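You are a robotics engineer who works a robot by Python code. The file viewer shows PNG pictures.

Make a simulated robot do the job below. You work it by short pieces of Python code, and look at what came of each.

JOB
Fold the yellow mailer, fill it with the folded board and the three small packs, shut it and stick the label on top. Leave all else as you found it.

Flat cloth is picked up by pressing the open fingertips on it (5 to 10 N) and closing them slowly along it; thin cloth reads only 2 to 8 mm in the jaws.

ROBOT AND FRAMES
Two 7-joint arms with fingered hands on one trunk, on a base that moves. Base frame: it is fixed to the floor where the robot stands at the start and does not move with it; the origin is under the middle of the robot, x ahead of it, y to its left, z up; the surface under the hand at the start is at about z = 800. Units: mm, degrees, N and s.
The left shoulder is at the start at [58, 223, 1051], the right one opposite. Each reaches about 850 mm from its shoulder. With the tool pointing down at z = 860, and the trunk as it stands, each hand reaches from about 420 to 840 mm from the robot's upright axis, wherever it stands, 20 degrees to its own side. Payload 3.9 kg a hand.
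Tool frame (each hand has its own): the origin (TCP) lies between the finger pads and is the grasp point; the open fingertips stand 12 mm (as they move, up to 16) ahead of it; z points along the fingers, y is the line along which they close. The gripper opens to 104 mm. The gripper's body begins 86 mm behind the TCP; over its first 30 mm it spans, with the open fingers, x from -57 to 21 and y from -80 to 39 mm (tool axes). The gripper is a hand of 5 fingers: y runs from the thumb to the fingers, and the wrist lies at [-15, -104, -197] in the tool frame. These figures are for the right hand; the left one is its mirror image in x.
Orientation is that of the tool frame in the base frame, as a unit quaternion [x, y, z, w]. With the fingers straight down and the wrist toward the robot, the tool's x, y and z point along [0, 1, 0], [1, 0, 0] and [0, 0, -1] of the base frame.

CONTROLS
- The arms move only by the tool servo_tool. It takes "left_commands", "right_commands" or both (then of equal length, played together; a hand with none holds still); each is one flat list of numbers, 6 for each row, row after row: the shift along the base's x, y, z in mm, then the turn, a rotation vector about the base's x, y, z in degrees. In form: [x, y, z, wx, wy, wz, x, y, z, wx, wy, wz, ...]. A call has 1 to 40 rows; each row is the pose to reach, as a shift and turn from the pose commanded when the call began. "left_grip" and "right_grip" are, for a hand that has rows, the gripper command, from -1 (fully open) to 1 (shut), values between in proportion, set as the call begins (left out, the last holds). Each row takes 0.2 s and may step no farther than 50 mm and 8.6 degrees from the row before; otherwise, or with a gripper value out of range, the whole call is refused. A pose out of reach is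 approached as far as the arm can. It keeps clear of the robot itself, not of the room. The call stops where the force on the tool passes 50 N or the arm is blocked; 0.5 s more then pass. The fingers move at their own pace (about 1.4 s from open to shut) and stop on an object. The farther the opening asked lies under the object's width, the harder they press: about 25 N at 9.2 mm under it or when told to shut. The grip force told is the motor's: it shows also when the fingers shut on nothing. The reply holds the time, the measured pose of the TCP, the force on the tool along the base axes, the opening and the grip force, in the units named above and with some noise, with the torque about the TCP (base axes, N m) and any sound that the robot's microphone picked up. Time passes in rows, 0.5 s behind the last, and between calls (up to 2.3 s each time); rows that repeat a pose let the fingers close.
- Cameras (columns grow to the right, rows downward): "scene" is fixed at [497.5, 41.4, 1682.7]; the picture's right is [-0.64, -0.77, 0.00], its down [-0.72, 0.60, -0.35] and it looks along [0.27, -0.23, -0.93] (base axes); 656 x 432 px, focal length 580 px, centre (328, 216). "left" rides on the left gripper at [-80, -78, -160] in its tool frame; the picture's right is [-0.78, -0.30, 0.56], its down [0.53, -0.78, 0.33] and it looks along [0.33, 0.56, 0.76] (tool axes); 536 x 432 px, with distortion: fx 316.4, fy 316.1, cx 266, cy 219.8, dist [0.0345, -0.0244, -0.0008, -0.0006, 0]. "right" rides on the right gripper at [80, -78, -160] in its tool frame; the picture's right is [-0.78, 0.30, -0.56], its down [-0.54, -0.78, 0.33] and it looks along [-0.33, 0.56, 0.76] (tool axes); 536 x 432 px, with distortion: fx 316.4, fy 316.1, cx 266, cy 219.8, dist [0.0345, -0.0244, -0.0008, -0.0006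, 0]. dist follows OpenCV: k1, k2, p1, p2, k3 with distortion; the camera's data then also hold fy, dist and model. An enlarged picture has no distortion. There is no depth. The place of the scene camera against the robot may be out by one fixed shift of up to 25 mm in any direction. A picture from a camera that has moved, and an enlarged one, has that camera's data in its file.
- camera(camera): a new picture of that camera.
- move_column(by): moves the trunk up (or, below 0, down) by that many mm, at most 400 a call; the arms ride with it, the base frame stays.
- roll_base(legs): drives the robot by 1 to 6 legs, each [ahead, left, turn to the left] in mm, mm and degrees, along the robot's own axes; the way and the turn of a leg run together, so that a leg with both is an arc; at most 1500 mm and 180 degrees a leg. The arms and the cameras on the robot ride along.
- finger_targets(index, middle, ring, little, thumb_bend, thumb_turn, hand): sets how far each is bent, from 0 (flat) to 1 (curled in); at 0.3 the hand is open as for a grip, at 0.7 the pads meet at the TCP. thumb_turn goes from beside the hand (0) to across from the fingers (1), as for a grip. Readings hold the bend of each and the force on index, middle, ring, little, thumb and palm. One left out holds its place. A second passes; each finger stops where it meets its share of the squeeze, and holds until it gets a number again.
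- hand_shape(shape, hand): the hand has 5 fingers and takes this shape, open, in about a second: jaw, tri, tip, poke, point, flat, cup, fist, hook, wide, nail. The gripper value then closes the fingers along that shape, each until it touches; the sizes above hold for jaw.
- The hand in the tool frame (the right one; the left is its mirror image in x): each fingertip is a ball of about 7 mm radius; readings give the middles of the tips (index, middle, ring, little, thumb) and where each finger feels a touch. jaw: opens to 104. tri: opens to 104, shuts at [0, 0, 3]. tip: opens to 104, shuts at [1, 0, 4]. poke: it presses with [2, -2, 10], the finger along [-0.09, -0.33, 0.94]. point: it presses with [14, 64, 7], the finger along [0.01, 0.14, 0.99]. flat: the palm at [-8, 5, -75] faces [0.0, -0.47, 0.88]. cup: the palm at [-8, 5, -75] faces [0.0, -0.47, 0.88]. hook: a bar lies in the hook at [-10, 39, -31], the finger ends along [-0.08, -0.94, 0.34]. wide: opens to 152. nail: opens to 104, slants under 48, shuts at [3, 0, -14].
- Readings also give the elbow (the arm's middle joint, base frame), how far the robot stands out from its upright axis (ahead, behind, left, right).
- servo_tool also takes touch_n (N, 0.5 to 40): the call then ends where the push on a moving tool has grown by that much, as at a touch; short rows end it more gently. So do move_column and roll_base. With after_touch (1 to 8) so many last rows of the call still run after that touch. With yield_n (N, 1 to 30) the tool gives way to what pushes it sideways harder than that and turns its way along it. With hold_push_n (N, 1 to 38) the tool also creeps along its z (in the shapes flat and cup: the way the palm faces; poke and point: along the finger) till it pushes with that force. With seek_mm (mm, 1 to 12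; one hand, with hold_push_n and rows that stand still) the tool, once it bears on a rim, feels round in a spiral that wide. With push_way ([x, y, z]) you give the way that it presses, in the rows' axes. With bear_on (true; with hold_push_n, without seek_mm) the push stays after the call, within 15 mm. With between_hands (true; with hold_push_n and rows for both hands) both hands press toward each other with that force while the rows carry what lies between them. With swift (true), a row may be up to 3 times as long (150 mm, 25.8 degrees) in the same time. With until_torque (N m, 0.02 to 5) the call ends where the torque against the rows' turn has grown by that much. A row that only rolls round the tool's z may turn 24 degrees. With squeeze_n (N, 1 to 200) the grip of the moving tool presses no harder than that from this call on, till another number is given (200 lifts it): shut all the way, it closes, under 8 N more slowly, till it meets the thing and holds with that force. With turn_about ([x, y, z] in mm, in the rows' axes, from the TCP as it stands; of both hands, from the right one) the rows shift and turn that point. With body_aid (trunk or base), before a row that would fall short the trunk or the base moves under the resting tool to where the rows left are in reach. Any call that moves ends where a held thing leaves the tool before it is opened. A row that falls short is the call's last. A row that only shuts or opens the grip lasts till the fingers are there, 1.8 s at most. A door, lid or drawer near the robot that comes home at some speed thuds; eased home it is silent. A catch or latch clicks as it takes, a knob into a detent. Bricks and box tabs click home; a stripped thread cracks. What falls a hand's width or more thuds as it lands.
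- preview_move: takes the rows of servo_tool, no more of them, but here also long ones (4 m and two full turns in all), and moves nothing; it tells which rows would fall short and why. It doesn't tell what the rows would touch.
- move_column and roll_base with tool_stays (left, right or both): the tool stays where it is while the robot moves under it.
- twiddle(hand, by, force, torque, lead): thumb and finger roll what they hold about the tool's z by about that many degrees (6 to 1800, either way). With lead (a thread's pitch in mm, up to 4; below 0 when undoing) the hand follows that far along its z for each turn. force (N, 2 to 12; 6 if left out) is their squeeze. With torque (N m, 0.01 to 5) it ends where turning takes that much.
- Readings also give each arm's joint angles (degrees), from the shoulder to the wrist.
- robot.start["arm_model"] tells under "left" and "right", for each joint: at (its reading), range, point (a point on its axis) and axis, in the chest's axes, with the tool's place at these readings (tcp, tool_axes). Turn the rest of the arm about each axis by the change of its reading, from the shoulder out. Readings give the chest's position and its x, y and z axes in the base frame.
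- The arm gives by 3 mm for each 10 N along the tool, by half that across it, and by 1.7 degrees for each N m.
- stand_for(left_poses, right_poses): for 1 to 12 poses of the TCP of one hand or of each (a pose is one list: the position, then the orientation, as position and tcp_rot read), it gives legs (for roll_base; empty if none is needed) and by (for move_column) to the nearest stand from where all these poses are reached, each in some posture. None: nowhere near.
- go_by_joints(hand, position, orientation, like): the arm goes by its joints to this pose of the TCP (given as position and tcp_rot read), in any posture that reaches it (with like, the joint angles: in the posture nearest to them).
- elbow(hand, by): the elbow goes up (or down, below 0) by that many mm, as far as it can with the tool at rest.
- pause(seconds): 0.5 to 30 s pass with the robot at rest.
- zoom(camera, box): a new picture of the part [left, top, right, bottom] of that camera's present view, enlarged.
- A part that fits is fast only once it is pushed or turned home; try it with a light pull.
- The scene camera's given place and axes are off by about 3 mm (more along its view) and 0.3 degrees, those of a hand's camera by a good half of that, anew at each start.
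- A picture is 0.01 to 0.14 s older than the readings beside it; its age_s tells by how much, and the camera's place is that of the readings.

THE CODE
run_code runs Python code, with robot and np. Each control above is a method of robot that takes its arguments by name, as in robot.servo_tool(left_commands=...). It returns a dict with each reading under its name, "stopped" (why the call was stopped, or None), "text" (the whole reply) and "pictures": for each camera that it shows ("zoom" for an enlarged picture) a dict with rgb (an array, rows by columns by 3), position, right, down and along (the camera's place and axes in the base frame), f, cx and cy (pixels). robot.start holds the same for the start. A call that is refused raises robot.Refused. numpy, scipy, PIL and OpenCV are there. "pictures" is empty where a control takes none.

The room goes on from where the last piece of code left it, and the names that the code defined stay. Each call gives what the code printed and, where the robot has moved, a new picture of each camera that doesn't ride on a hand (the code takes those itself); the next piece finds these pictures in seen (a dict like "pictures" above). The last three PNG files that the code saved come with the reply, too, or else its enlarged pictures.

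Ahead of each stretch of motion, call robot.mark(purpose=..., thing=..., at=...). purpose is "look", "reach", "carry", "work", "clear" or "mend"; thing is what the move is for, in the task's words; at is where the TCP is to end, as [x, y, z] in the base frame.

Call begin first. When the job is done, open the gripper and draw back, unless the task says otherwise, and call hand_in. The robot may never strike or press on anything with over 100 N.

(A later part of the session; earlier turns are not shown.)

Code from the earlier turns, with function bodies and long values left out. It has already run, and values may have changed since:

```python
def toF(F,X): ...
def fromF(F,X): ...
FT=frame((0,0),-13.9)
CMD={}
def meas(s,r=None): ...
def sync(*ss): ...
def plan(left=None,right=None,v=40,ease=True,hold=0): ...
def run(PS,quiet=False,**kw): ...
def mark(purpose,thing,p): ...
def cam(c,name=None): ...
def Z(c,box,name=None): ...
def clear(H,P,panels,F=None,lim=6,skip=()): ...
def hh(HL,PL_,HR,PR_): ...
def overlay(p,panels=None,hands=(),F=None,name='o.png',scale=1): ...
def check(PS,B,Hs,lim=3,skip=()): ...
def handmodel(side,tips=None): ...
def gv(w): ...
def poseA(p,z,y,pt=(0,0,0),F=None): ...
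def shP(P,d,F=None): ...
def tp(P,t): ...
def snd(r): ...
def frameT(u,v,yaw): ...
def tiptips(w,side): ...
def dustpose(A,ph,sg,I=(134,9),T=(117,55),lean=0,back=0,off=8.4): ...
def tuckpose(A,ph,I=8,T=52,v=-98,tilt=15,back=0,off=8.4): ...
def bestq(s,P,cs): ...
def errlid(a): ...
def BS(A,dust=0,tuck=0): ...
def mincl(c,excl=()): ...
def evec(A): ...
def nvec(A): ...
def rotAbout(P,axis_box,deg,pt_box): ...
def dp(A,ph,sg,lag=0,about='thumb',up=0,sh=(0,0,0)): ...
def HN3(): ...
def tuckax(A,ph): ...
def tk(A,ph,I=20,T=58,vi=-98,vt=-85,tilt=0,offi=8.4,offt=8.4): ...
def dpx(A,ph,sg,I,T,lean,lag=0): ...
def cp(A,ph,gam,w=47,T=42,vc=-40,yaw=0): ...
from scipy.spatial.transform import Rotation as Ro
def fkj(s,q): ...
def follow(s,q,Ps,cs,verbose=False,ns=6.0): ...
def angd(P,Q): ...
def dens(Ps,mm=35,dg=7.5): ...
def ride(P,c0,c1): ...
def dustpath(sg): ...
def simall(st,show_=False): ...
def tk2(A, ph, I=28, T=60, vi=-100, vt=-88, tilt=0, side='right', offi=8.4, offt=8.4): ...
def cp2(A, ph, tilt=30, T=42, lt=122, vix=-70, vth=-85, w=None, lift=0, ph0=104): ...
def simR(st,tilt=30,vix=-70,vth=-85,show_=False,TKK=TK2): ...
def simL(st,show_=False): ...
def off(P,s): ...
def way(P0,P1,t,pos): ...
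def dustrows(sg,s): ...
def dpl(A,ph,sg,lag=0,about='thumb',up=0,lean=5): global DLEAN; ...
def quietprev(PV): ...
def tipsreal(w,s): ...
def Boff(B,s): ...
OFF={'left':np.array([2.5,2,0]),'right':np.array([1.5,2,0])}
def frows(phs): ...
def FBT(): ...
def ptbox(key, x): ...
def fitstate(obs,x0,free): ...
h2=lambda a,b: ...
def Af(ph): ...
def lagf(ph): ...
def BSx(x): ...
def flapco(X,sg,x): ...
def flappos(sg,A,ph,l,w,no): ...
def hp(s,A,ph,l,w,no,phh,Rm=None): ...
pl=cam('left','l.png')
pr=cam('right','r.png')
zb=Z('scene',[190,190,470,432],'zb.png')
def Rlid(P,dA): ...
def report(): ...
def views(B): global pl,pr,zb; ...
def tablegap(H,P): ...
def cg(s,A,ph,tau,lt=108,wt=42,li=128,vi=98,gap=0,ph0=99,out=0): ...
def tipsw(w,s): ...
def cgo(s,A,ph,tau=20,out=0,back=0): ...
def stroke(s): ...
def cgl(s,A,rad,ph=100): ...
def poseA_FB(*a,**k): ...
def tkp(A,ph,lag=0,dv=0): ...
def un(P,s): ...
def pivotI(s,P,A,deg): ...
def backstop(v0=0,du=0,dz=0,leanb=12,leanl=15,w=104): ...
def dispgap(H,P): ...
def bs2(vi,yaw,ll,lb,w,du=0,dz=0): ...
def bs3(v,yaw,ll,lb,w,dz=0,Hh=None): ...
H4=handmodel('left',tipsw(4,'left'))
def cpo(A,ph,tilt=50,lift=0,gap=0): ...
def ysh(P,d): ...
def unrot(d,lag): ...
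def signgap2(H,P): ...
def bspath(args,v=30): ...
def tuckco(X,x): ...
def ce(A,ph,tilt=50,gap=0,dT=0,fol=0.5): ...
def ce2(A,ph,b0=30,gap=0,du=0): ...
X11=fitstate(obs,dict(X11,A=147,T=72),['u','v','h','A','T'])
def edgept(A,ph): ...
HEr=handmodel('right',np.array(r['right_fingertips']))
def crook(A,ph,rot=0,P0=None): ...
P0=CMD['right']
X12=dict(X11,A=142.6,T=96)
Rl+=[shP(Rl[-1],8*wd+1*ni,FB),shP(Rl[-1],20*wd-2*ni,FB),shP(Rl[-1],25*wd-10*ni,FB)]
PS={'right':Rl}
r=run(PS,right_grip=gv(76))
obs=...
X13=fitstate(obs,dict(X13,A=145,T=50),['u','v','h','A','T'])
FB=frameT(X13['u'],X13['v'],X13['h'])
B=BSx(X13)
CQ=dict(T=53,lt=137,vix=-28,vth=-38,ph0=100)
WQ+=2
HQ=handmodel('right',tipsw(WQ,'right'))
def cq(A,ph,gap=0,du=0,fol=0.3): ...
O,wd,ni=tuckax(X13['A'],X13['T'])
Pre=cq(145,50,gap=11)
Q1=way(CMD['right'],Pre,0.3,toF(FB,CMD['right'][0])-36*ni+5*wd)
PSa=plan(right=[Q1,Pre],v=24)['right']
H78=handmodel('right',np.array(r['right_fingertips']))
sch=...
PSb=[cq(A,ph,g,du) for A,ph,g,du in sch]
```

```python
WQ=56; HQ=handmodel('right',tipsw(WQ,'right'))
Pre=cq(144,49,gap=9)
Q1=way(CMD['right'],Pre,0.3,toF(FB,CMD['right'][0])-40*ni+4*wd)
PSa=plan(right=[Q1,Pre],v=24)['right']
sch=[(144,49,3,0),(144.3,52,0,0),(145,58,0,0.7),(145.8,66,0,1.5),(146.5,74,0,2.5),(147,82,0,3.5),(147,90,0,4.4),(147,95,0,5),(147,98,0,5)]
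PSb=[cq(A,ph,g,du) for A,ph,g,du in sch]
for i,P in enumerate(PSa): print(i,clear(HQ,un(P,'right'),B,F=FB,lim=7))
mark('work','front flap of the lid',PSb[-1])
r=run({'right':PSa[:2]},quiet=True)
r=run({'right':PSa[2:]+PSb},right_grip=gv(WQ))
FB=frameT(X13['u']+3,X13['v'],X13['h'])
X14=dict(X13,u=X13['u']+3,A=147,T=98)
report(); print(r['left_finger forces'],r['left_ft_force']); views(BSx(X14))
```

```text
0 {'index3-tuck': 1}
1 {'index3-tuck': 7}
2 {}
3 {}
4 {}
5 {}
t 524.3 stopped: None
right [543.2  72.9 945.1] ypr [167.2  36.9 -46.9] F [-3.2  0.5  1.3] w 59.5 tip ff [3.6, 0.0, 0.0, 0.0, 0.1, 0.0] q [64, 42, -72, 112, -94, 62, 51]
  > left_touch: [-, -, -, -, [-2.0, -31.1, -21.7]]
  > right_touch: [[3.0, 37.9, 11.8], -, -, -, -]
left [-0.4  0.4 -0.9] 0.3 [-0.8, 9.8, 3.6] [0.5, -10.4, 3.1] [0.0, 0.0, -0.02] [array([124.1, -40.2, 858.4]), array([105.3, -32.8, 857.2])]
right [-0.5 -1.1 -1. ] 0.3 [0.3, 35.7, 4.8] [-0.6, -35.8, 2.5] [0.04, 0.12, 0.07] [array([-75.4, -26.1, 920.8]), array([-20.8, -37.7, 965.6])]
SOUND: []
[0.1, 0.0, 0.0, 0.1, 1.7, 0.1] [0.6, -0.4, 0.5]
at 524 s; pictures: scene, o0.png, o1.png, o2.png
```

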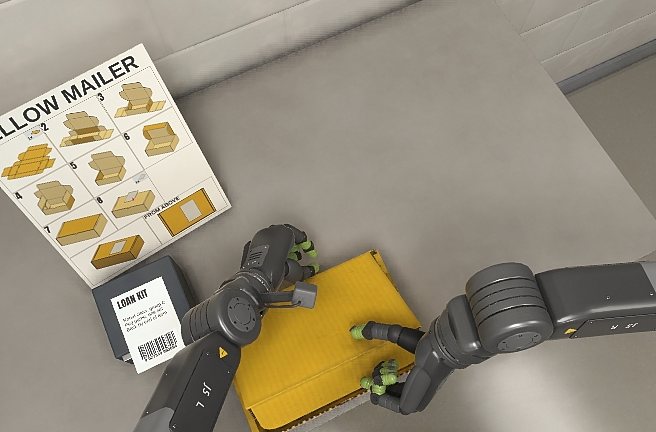

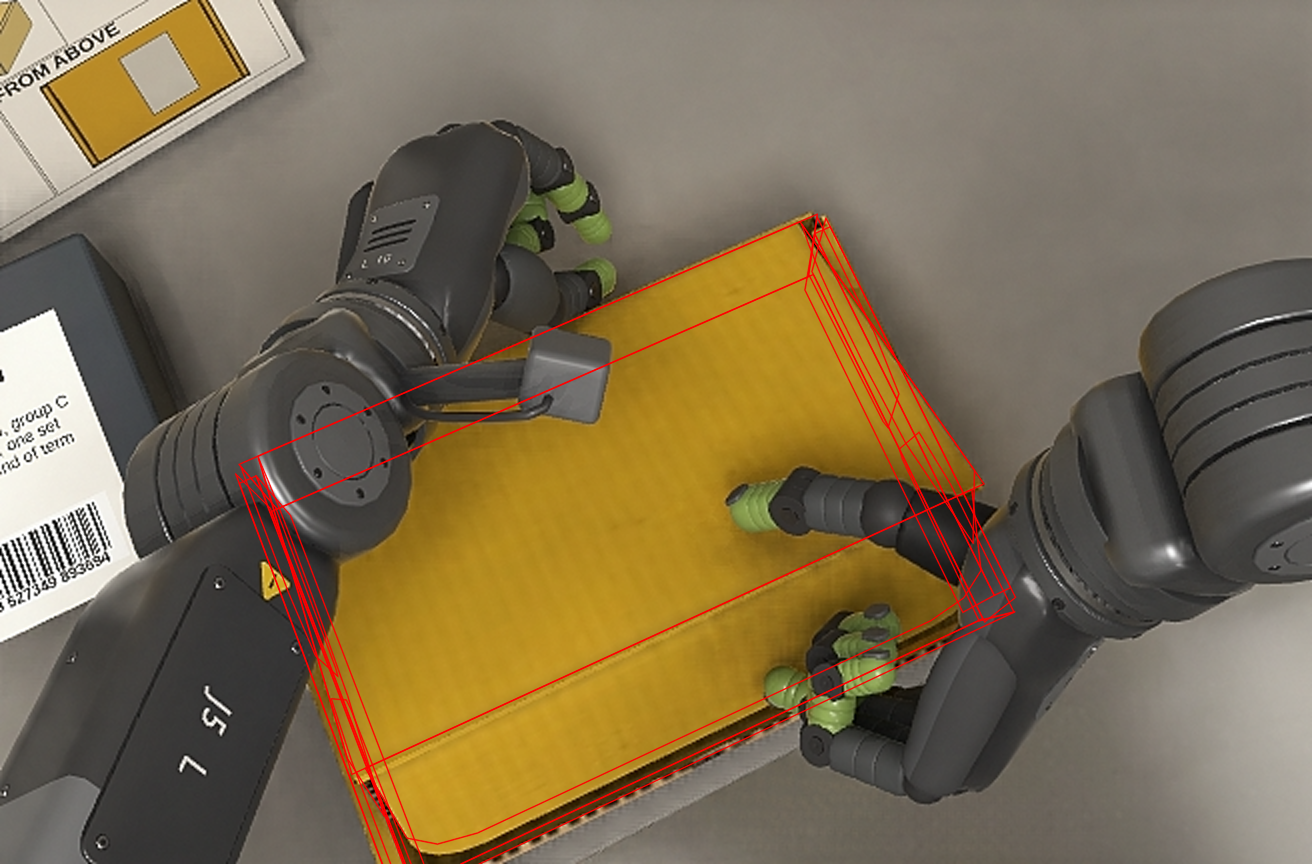

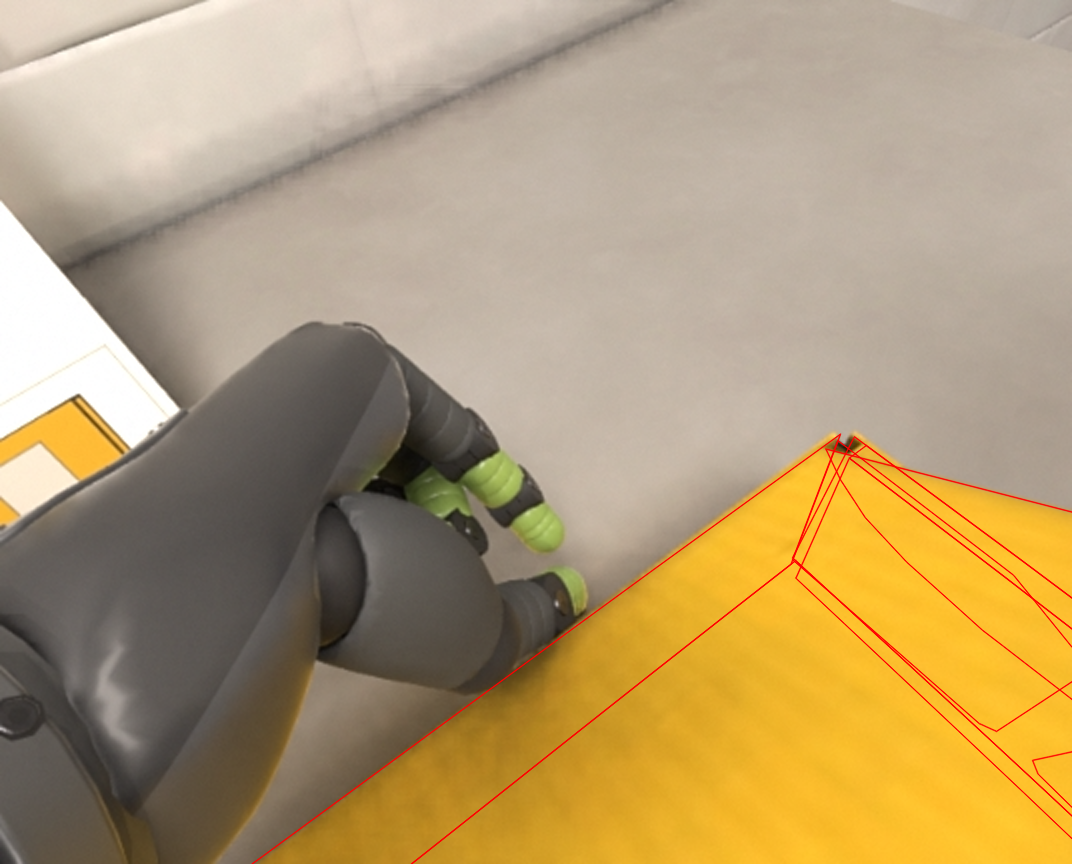

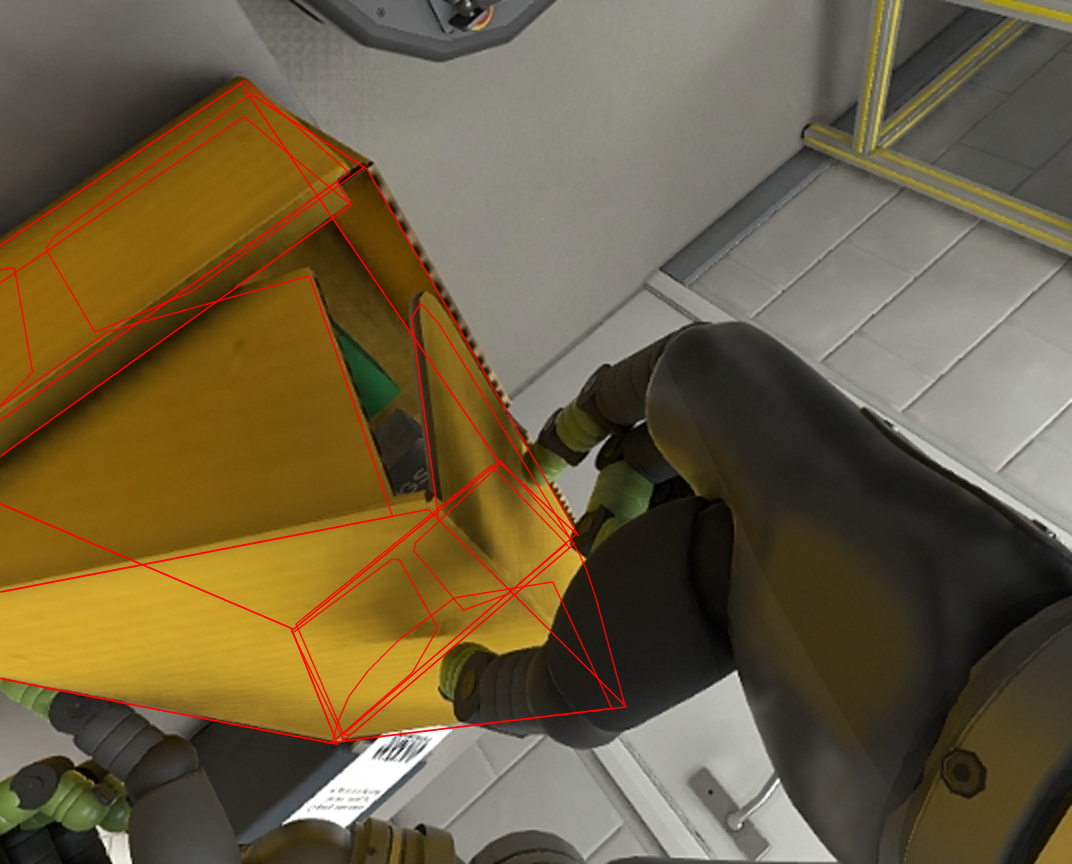

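```python
obs=[(zb,None,('lid',159,116.7),h2(353,783)),(zb,None,('fix',(82,-128,880.5)),h2(826,215)),(zb,None,('tuck',71.5,90),h2(468,850)),
     (pl,'left',('fix',(82,-128,880.5)),h2(859,432)),
     (pr,'right',('lid',159,-116.7),h2(425,493)),(pr,'right',('fix',(-87,-120,878)),h2(372,164)),(pr,'right',('tuck',71.5,-90),h2(440,303)),(pr,'right',('dust',-1,128,68),h2(311,268)),(pr,'right',('lid',0,116.7),h2(335,743))]
X14=fitstate(obs,dict(X14,A=148,T=96),['u','v','h','A','T']); print({k:round(float(v),1) for k,v in X14.items()})
FB=frameT(X14['u'],X14['v'],X14['h'])
Pm=meas('right'); TI=np.array(r['right_fingertips'][0]); TT=np.array(r['right_fingertips'][4])
print('index',tuckco(tp(Pm,TI)-OFF['right'],X14),'thumb',np.round([(tp(Pm,TT)-OFF['right']-HN3())@evec(X14['A']),(tp(Pm,TT)-OFF['right']-HN3())@nvec(X14['A'])],1),'edge',np.round(edgept(X14['A'],X14['T']),1))
HQr=handmodel('right',np.array(r['right_fingertips']))
def low(dA,inn): return shP(rotAbout(CMD['right'],(0,-1,0),dA,HN3()+OFF['right']),-inn*evec(X14['A']+dA),FB)
for dA in (6,8,10,11,12):
    P=low(dA,3); A=X14['A']+dA-1.5
    print(dA,np.round(tp(P,TI)-OFF['right']),np.round(edgept(A,99),1),{k:v for k,v in clear(HQr,un(P,'right'),BS(A,88,99),F=FB,lim=12).items() if 'tuck' not in k and 'lid' not in k})
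```

```text
[[1.1, 0.3], [0.1, 1.0], [5.7, -1.8], [-0.7, 0.8], [0.5, -0.5], [0.6, 5.1], [1.5, 2.4], [-1.3, 0.0], [-1.8, -1.9]]
{'u': 593.4, 'v': 106.0, 'h': -1.4, 'A': 148.3, 'L': 88.0, 'R': 88.0, 'T': 95.3}
index [ 49.8  -4.6 -27.9] thumb [136.2 -16.7] edge [-81.7   0.  899.4]
6 [-76. -27. 903.] [-78.4   0.  884.6] {}
8 [-77. -27. 898.] [-78.4   0.  878.9] {'index2-front': 10, 'index3-front': 10}
10 [-78. -27. 892.] [-78.3   0.  873.2] {'index2-front': 4, 'index3-front': 4}
11 [-78. -27. 889.] [-78.2   0.  870.3] {'index2-front': 2, 'index3-front': 1}
12 [-78. -27. 886.] [-78.    0.  867.5] {'index2-front': -1, 'index3-front': -2}
at 524 s; pictures: none, as the robot has not moved
```

```python
def low2(dA,inn,piv):
    P=low(dA,inn); return rotAbout(P,(0,-1,0),piv,tp(P,TI))
P=low2(10,3.5,-5); A=X14['A']+10
print('thumb',np.round([(tp(P,TT)-OFF['right']-HN3())@evec(A),(tp(P,TT)-OFF['right']-HN3())@nvec(A)],1))
PS={'right':[low2(0.6,1.5,-1),low2(2.2,3,-2.5),low2(4.5,3.5,-4),low2(7,3.5,-5),low2(9,3.5,-5),low2(10,3.5,-5)]}
print(quietprev(PS))
mark('work','lid of the mailer',PS['right'][-1])
r=run(PS,touch_n=6)
X15=dict(X14,A=158,T=99)
report(); print(r['left_finger forces'],r['left_ft_force']); views(BSx(X15))
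```

```text
thumb [127.2 -15.6]
every row is in reach
t 526.3 stopped: None
right [539.5  70.9 918.1] ypr [166.6  41.7 -48. ] F [-2.4  0.3  1. ] w 55.2 tip ff [3.0, 0.1, 0.0, 0.0, 0.1, 0.1] q [61, 43, -74, 114, -103, 58, 51]
  > left_touch: [-, -, -, -, [-2.7, -31.1, -22.3]]
  > right_touch: [[2.0, 32.4, 8.7], -, -, -, -]
left [ 1.6  0.3 -1.3] 0.3 [-0.8, 9.8, 3.6] [0.5, -10.4, 3.1] [0.04, 0.09, -0.06] [array([126.7, -41.5, 858. ]), array([108. , -33.9, 856.8])]
right [-0.3 -3.3 -0.2] 0.4 [-1.1, 33.7, 4.4] [-0.6, -35.8, 2.5] [0.04, 0.09, 0.0] [array([-75.5, -27.6, 894.1]), array([-25.7, -40. , 941. ])]
SOUND: []
[0.0, 0.1, 0.0, 0.0, 3.8, 0.1] [3.1, -1.8, 0.8]
at 526 s; pictures: scene, o0.png, o1.png, o2.png
```

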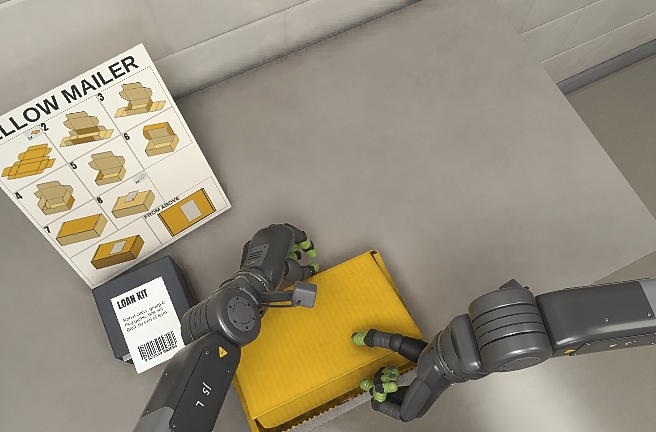

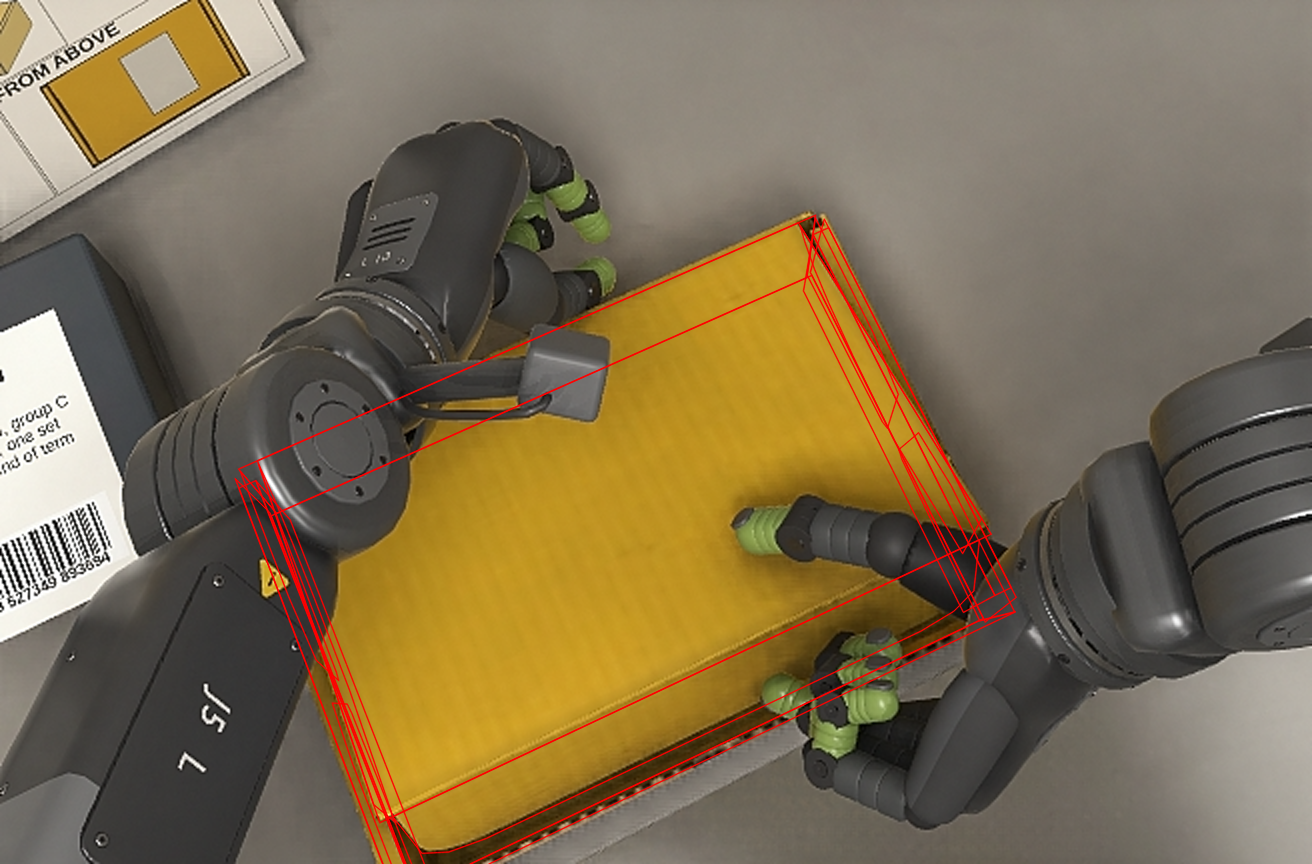

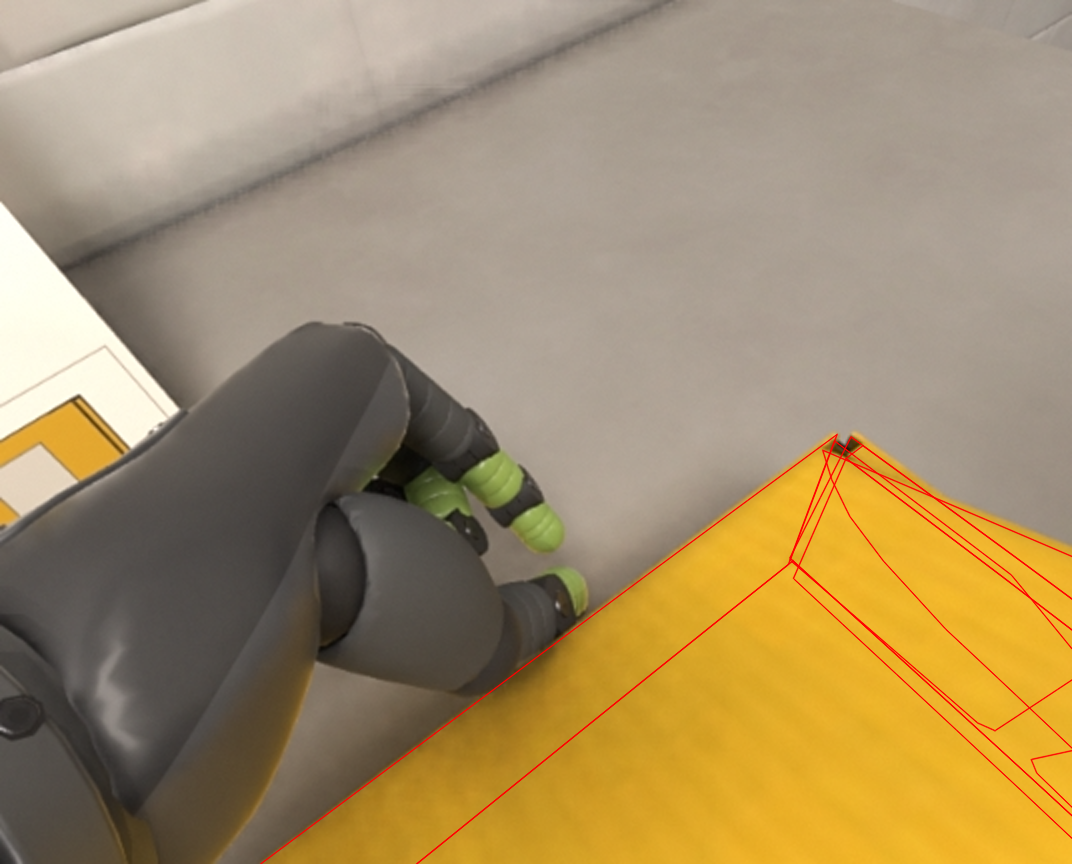

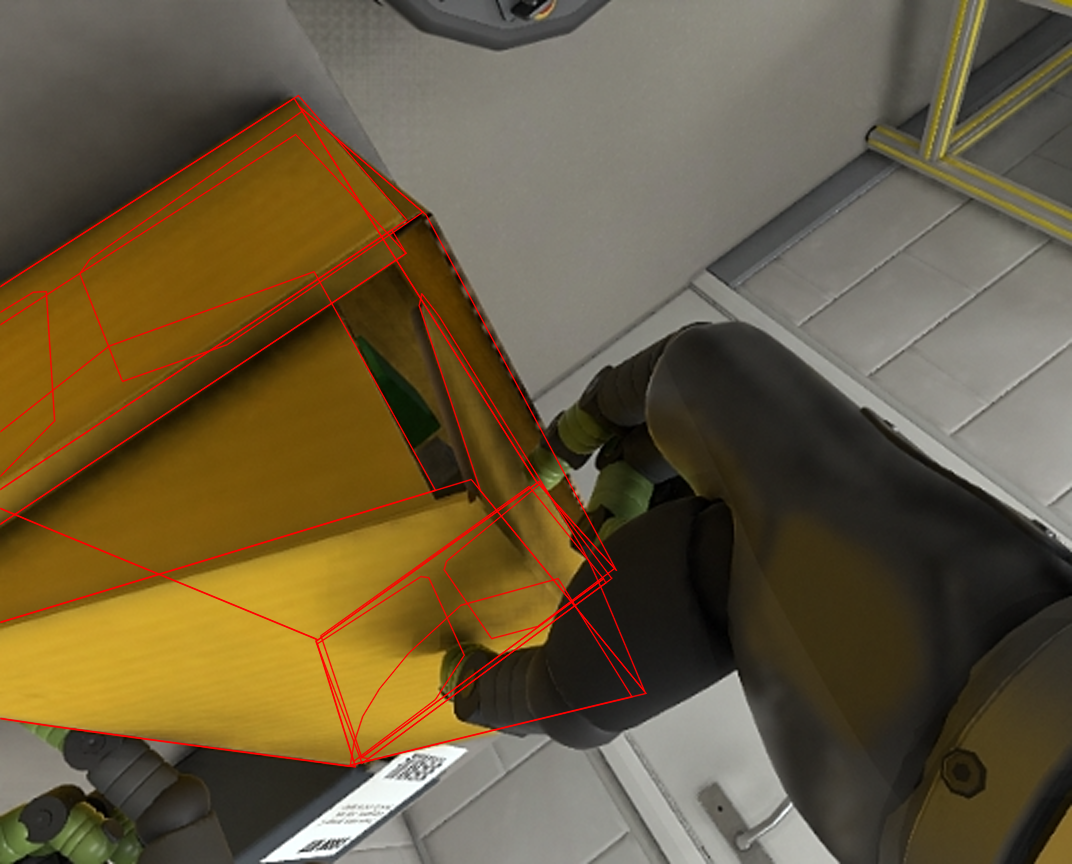

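```python
Pm=meas('right'); TI=np.array(r['right_fingertips'][0]); TT=np.array(r['right_fingertips'][4])
C0=CMD['right']; I0=tp(C0,TI); T0=tp(C0,TT)
def lidco(X,A): d=X-OFF['right']-HN3(); return np.array([d@evec(A),d@nvec(A)])
def ph1(dz,piv): return shP(rotAbout(C0,(0,-1,0),piv,I0),(-0.5*abs(dz)/4,0,dz),FB)
def Afrom(X):
    from scipy.optimize import brentq
    return brentq(lambda A:lidco(X,A)[1]+8.8,140,190)
R1=[ph1(-1.5,-2),ph1(-3,-6),ph1(-3.5,-10.5),ph1(-3.5,-14)]
for P in R1: print(np.round(tp(P,TI),1),np.round(tp(P,TT),1),round(Afrom(tp(P,TT)),1))
A1=Afrom(tp(R1[-1],TT)); l1=lidco(tp(R1[-1],TT),A1)[0]; print(A1,l1)
def ph2(A,zi):
    X=HN3()+l1*evec(A)-8.8*nvec(A)+OFF['right']; X[1]=T0[1]
    d=tp(R1[-1],TI)-tp(R1[-1],TT); L=np.hypot(d[0],d[2]); el0=np.degrees(np.arcsin(-d[2]/L)); el=np.degrees(np.arcsin((X[2]-zi)/L))
    Rm=rotAbout(R1[-1],(0,-1,0),el-el0,X)[1]
    return (fromF(FB,X)-Rm@TT,Rm)
R2=[ph2(A,zi) for A,zi in ((164,892),(167,893),(170,893.5),(173,894),(176,894),(178.5,894),(180.3,893.5),(181.5,893))]
HQr=handmodel('right',np.array(r['right_fingertips']))
for P in R1+R2:
    A=Afrom(tp(P,TT)); print(round(A,1),np.round(tp(P,TI)),clear(HQr,un(P,'right'),BS(A,88,99 if A<162 else 90),F=FB,lim=7),hh(H4,CMD['left'],HQr,P)[:1])
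print(quietprev({'right':R1+R2}))
```

```text
[-75.2 -24.3 892.7] [-24.  -36.7 938.1] 156.3
[-75.4 -24.3 891.2] [-21.2 -36.7 932.9] 158.0
[-75.4 -24.3 890.7] [-18.1 -36.7 928.1] 159.7
[-75.4 -24.3 890.7] [-16.  -36.7 924.5] 161.0
161.00243325510803 111.79751831499135
156.3 [-75. -24. 893.] {'index2-front': 6, 'index3-front': 5, 'index3-tuck': -5, 'middle2-tuck': 2, 'middle3-tuck': 2, 'thumb2-lid': 1} (100,)
158.0 [-75. -24. 891.] {'index2-front': 5, 'index3-front': 5, 'index3-tuck': -5, 'middle2-lid': 2, 'middle2-tuck': -1, 'middle3-lid': 3, 'middle3-tuck': -1, 'thumb2-lid': 1} (99,)
159.7 [-75. -24. 891.] {'index2-front': 6, 'index3-front': 5, 'index3-tuck': -4, 'middle2-lid': -3, 'middle2-tuck': -5, 'middle3-lid': -3, 'middle3-tuck': -5, 'ring2-lid': 5, 'ring2-tuck': 5, 'thumb2-lid': 1} (95,)
161.0 [-75. -24. 891.] {'index2-front': 7, 'index3-front': 6, 'index3-tuck': -4, 'middle2-lid': -8, 'middle2-tuck': -8, 'middle3-lid': -8, 'middle3-tuck': -8, 'ring2-lid': 4, 'ring2-tuck': 4, 'thumb2-lid': 1} (93,)
164.0 [-81. -24. 892.] {'index3-front': 6, 'index3-tuck': -2, 'middle2-lid': -3, 'middle2-tuck': -3, 'middle3-lid': -2, 'middle3-tuck': -2, 'thumb2-lid': 1} (95,)
167.0 [-85. -24. 893.] {'index3-front': 7, 'index3-tuck': 4, 'middle2-lid': 3, 'middle2-tuck': 3, 'middle3-lid': 5, 'middle3-tuck': 5, 'thumb2-lid': 1} (90,)
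170.0 [-89. -24. 894.] {'thumb2-lid': 1} (85,)
173.0 [-91. -24. 894.] {'thumb2-lid': 1} (81,)
176.0 [-92. -24. 894.] {'thumb2-lid': 1} (77,)
178.5 [-93. -24. 894.] {'thumb2-lid': 1} (75,)
180.3 [-93. -24. 894.] {'thumb2-lid': 1} (75,)
181.5 [-93. -24. 893.] {'thumb2-lid': 1} (75,)
every row is in reach
at 526 s; pictures: scene
```

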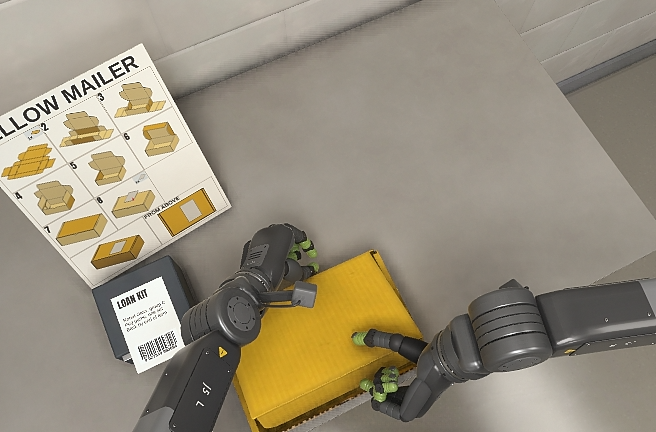

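```python
R1=[ph1(-1.5,-2),ph1(-3.5,-5.5),ph1(-4.5,-9)]
A1=Afrom(tp(R1[-1],TT)); l1=lidco(tp(R1[-1],TT),A1)[0]; print(A1,l1)
R2=[ph2(A,zi) for A,zi in ((162,891),(165,892),(168,893),(171,893.5),(174,894),(177,894),(179.5,894),(181.3,893.5))]
for P in R1+R2[:3]:
    A=Afrom(tp(P,TT)); print(round(A,1),np.round(tp(P,TI)),mincl(clear(HQr,un(P,'right'),BS(A,88,99 if A<162 else 92),F=FB,lim=7),('index3-tuck','thumb2-lid')))
PS={'right':R1+R2+[R2[-1]]}
mark('work','lid of the mailer',R2[-1])
r=run(PS,touch_n=14)
X16=dict(X15,A=180,T=85)
report(); print(r['left_finger forces'],r['left_ft_force']); views(BSx(X16))
```

```text
159.64396475643755 116.47839554018155
156.3 [-75. -24. 893.] (2, 'middle2-tuck')
158.1 [-75. -24. 891.] (-1, 'middle2-tuck')
159.6 [-76. -24. 890.] (-4, 'middle2-tuck')
162.0 [-81. -24. 891.] (-4, 'middle2-lid')
165.0 [-86. -24. 892.] (1, 'middle2-lid')
168.0 [-91. -24. 893.] (99, '')
t 529.2 stopped: None
right [529.1  71.6 893.7] ypr [169.4  -6.4 -38.8] F [ 1.9 -1.9  5.3] w 58.1 tip ff [0.1, 0.0, 0.1, 0.0, 5.4, 0.0] q [61, 29, -70, 76, -60, 85, 43]
  > right_touch: [-, -, -, -, [3.3, -41.2, 12.4]]
left [ 0.3 -0.6 -0.9] 0.3 [-0.8, 9.8, 3.6] [0.1, -12.4, 2.9] [0.0, -0.02, 0.02] [array([125.4, -42.3, 858.4]), array([104.7, -34.4, 857.5])]
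right [ 1.5 -2.8  1.7] 0.8 [0.1, 34.3, 3.6] [-1.4, -38.2, 2.8] [-0.1, -0.22, -0.05] [array([-97.1, -28.4, 894.7]), array([-25.7, -39.2, 888.1])]
SOUND: []
[0.1, 0.0, 0.0, 0.0, 0.0, 0.1] [0.1, 1.0, -0.5]
at 529 s; pictures: scene, o0.png, o1.png, o2.png
```

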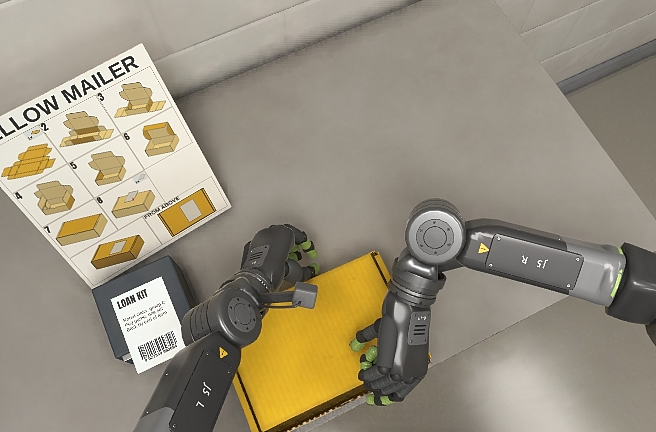

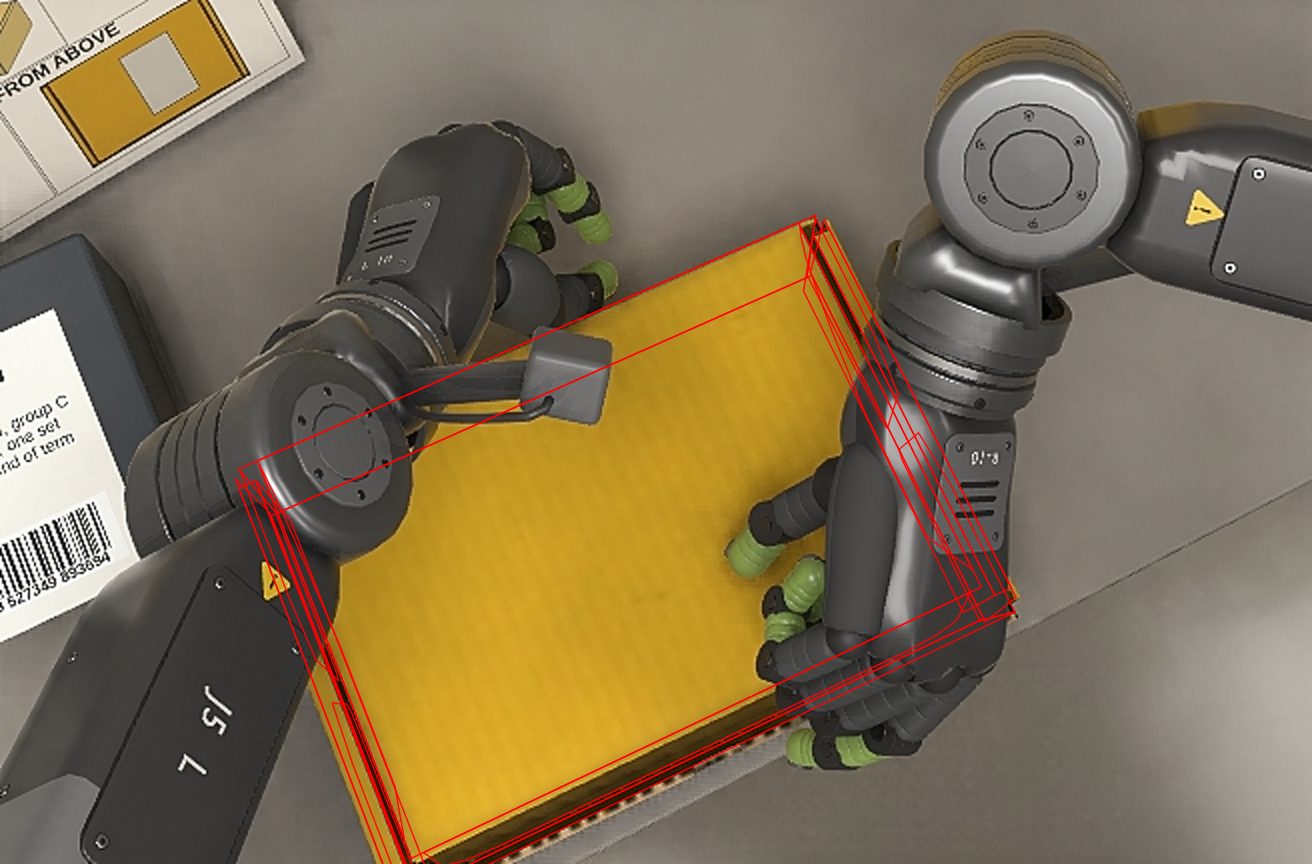

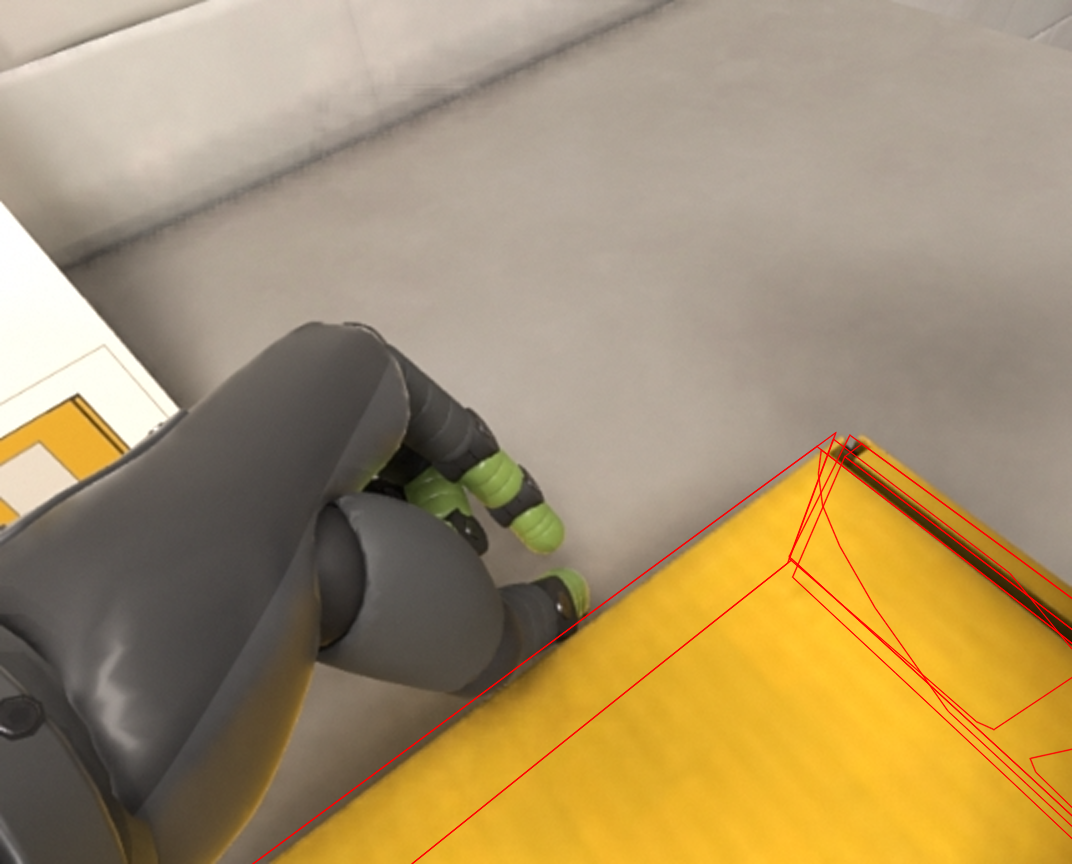

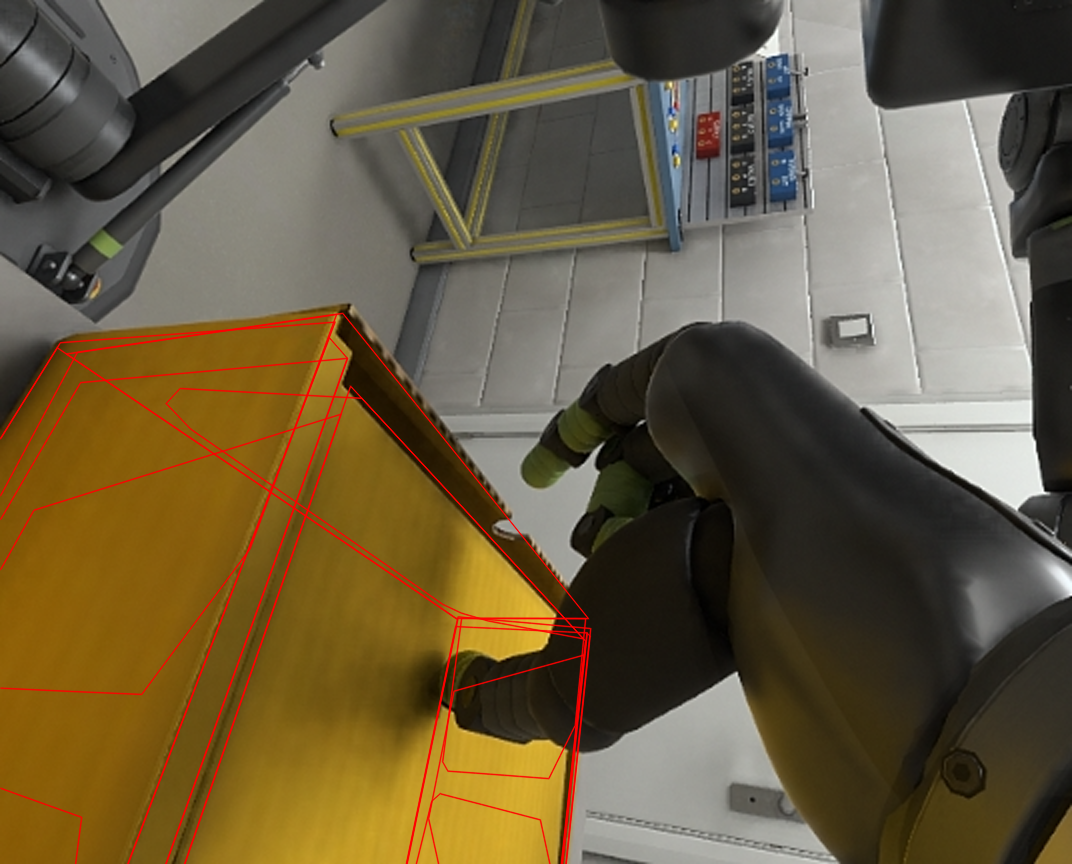

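```python
def labpose(u,v,z,pitch=18,yaw=-10,lyaw=-0.8,F=FT,pt=(0,0,3.3)):
    Rm=Ro.from_euler('z',lyaw,degrees=True)*Ro.from_euler('y',pitch,degrees=True)*Ro.from_euler('z',yaw,degrees=True)
    M=Rm.as_matrix(); return poseA(np.array([u,v,z]),M[:,0],M[:,2],pt,F=F)
Ppin=labpose(673,308,878); Ppre=labpose(628,308,884)
def tritips(w,s):
    m=1 if s=='right' else -1; h=w/2+7.5
    return np.array([[8*m,h,4],[-9*m,h,4],[-25*m,-6,-58],[-36*m,-7,-64],[0,-h,3]])
H3=handmodel('left',tritips(30,'left')); Bc=BS(180,88,85)
for P in (Ppre,Ppin): print(tablegap(H3,P),dispgap(H3,P),clear(H3,P,Bc,F=FB,lim=40),np.round(toF(FT,P[0]+P[1]@np.array([15,-104,-197]))))
L1=way(CMD['left'],Ppre,0.1,toF(FB,CMD['left'][0])+np.array([6,12,62]))
L2=way(CMD['left'],Ppre,0.55,(55,125,975))
L3=way(CMD['left'],Ppre,0.9,(25,195,920))
Rup=shP(CMD['right'],(0,0,25),FB); Rw=shP(CMD['right'],(20,-130,85),FB)
PSA=plan(left=[L1,L2],right=[Rup,Rw],v=35)
check(PSA,Bc,{'left':H4,'right':HQr},lim=15)
keep=dict(CMD); CMD['left']=L2; PSB=plan(left=[L3,Ppre],v=35); CMD.update(keep)
H3o=handmodel('left',tritips(104,'left'))
print('at shape change',clear(H3o,L2,Bc,F=FB,lim=40),dispgap(H3o,L2))
for P in PSB['left']: print(tablegap(H3,P),dispgap(H3,P),mincl(clear(H3,P,Bc,F=FB,lim=60)))
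print(len(PSA['left']),len(PSB['left']),quietprev({'left':PSA['left']+PSB['left']+[Ppin]}))
```

```text
(38, np.str_('wrist')) (24, 'middle3') {'wrist-table': 38} [411. 361. 845.]
(3, np.str_('wristjoint')) (7, 'ring2') {'cam-front': 29, 'cam-frontearL': 29, 'cam-innerL': 38, 'cam-outerL': 30, 'cam-stripL': 40, 'wrist-table': 14, 'wristjoint-table': 3} [456. 361. 839.]
0 {'left': {'thumb1-back': 11, 'thumb1-lid': 11, 'thumb2-back': 10, 'thumb2-lid': 10}, 'right': {'index3-front': 15, 'thumb2-lid': 3}} (78, 'cam', 'palm')
1 {'left': {}, 'right': {'thumb2-lid': 11}} (83, 'cam', 'palm')
at shape change {} (73, 'thumb2')
(149, np.str_('thumb2')) (77, 'thumb2') (99, '')
(143, np.str_('thumb2')) (69, 'thumb2') (99, '')
(129, np.str_('thumb2')) (59, 'thumb2') (99, '')
(111, np.str_('thumb2')) (48, 'thumb2') (99, '')
(85, np.str_('wristjoint')) (38, 'thumb2') (99, '')
(59, np.str_('wristjoint')) (33, 'thumb2') (59, 'wristjoint-table')
(38, np.str_('wrist')) (24, 'middle3') (38, 'wrist-table')
10 7 every row is in reach
at 529 s; pictures: scene
```

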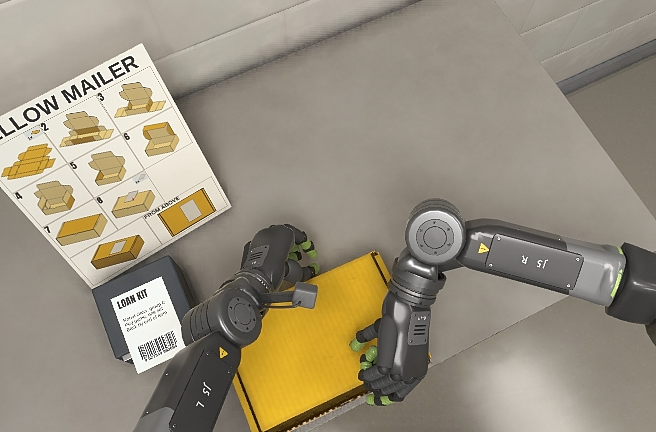

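```python
mark('clear','mailer',L2)
r=run(PSA)
snd(r)
pl=cam('left','l.png'); pr=cam('right','r.png'); zb=Z('scene',[190,190,470,432],'zb.png')
Bc=BS(180,88,85)
overlay(zb,Bc,[],F=FB,name='o0.png',scale=2)
overlay(pl,Boff(Bc,'left'),[],F=FB,name='o1.png',scale=2)
overlay(pr,Boff(Bc,'right'),[],F=FB,name='o2.png',scale=2)
```

```text
t 531.8 stopped: None
left [650.  230.5 975.5] ypr [ -7.4 -40.2 -17.9] F [ 0.7  0.1 -1.3] w 8.5 tip ff [0.0, 0.1, 0.1, 0.0, 0.0, 0.1] q [93, 48, -123, 111, -30, -41, 138]
right [542.6 -59.7 975.5] ypr [169.7  -7.1 -38.8] F [ 1.1 -0.3  0.2] w 55.2 tip ff [0.1, 0.0, 0.0, 0.0, 0.1, 0.0] q [66, 45, -64, 79, -51, 100, 41]
SOUND: []
at 532 s; pictures: scene, o0.png, o1.png, o2.png
```

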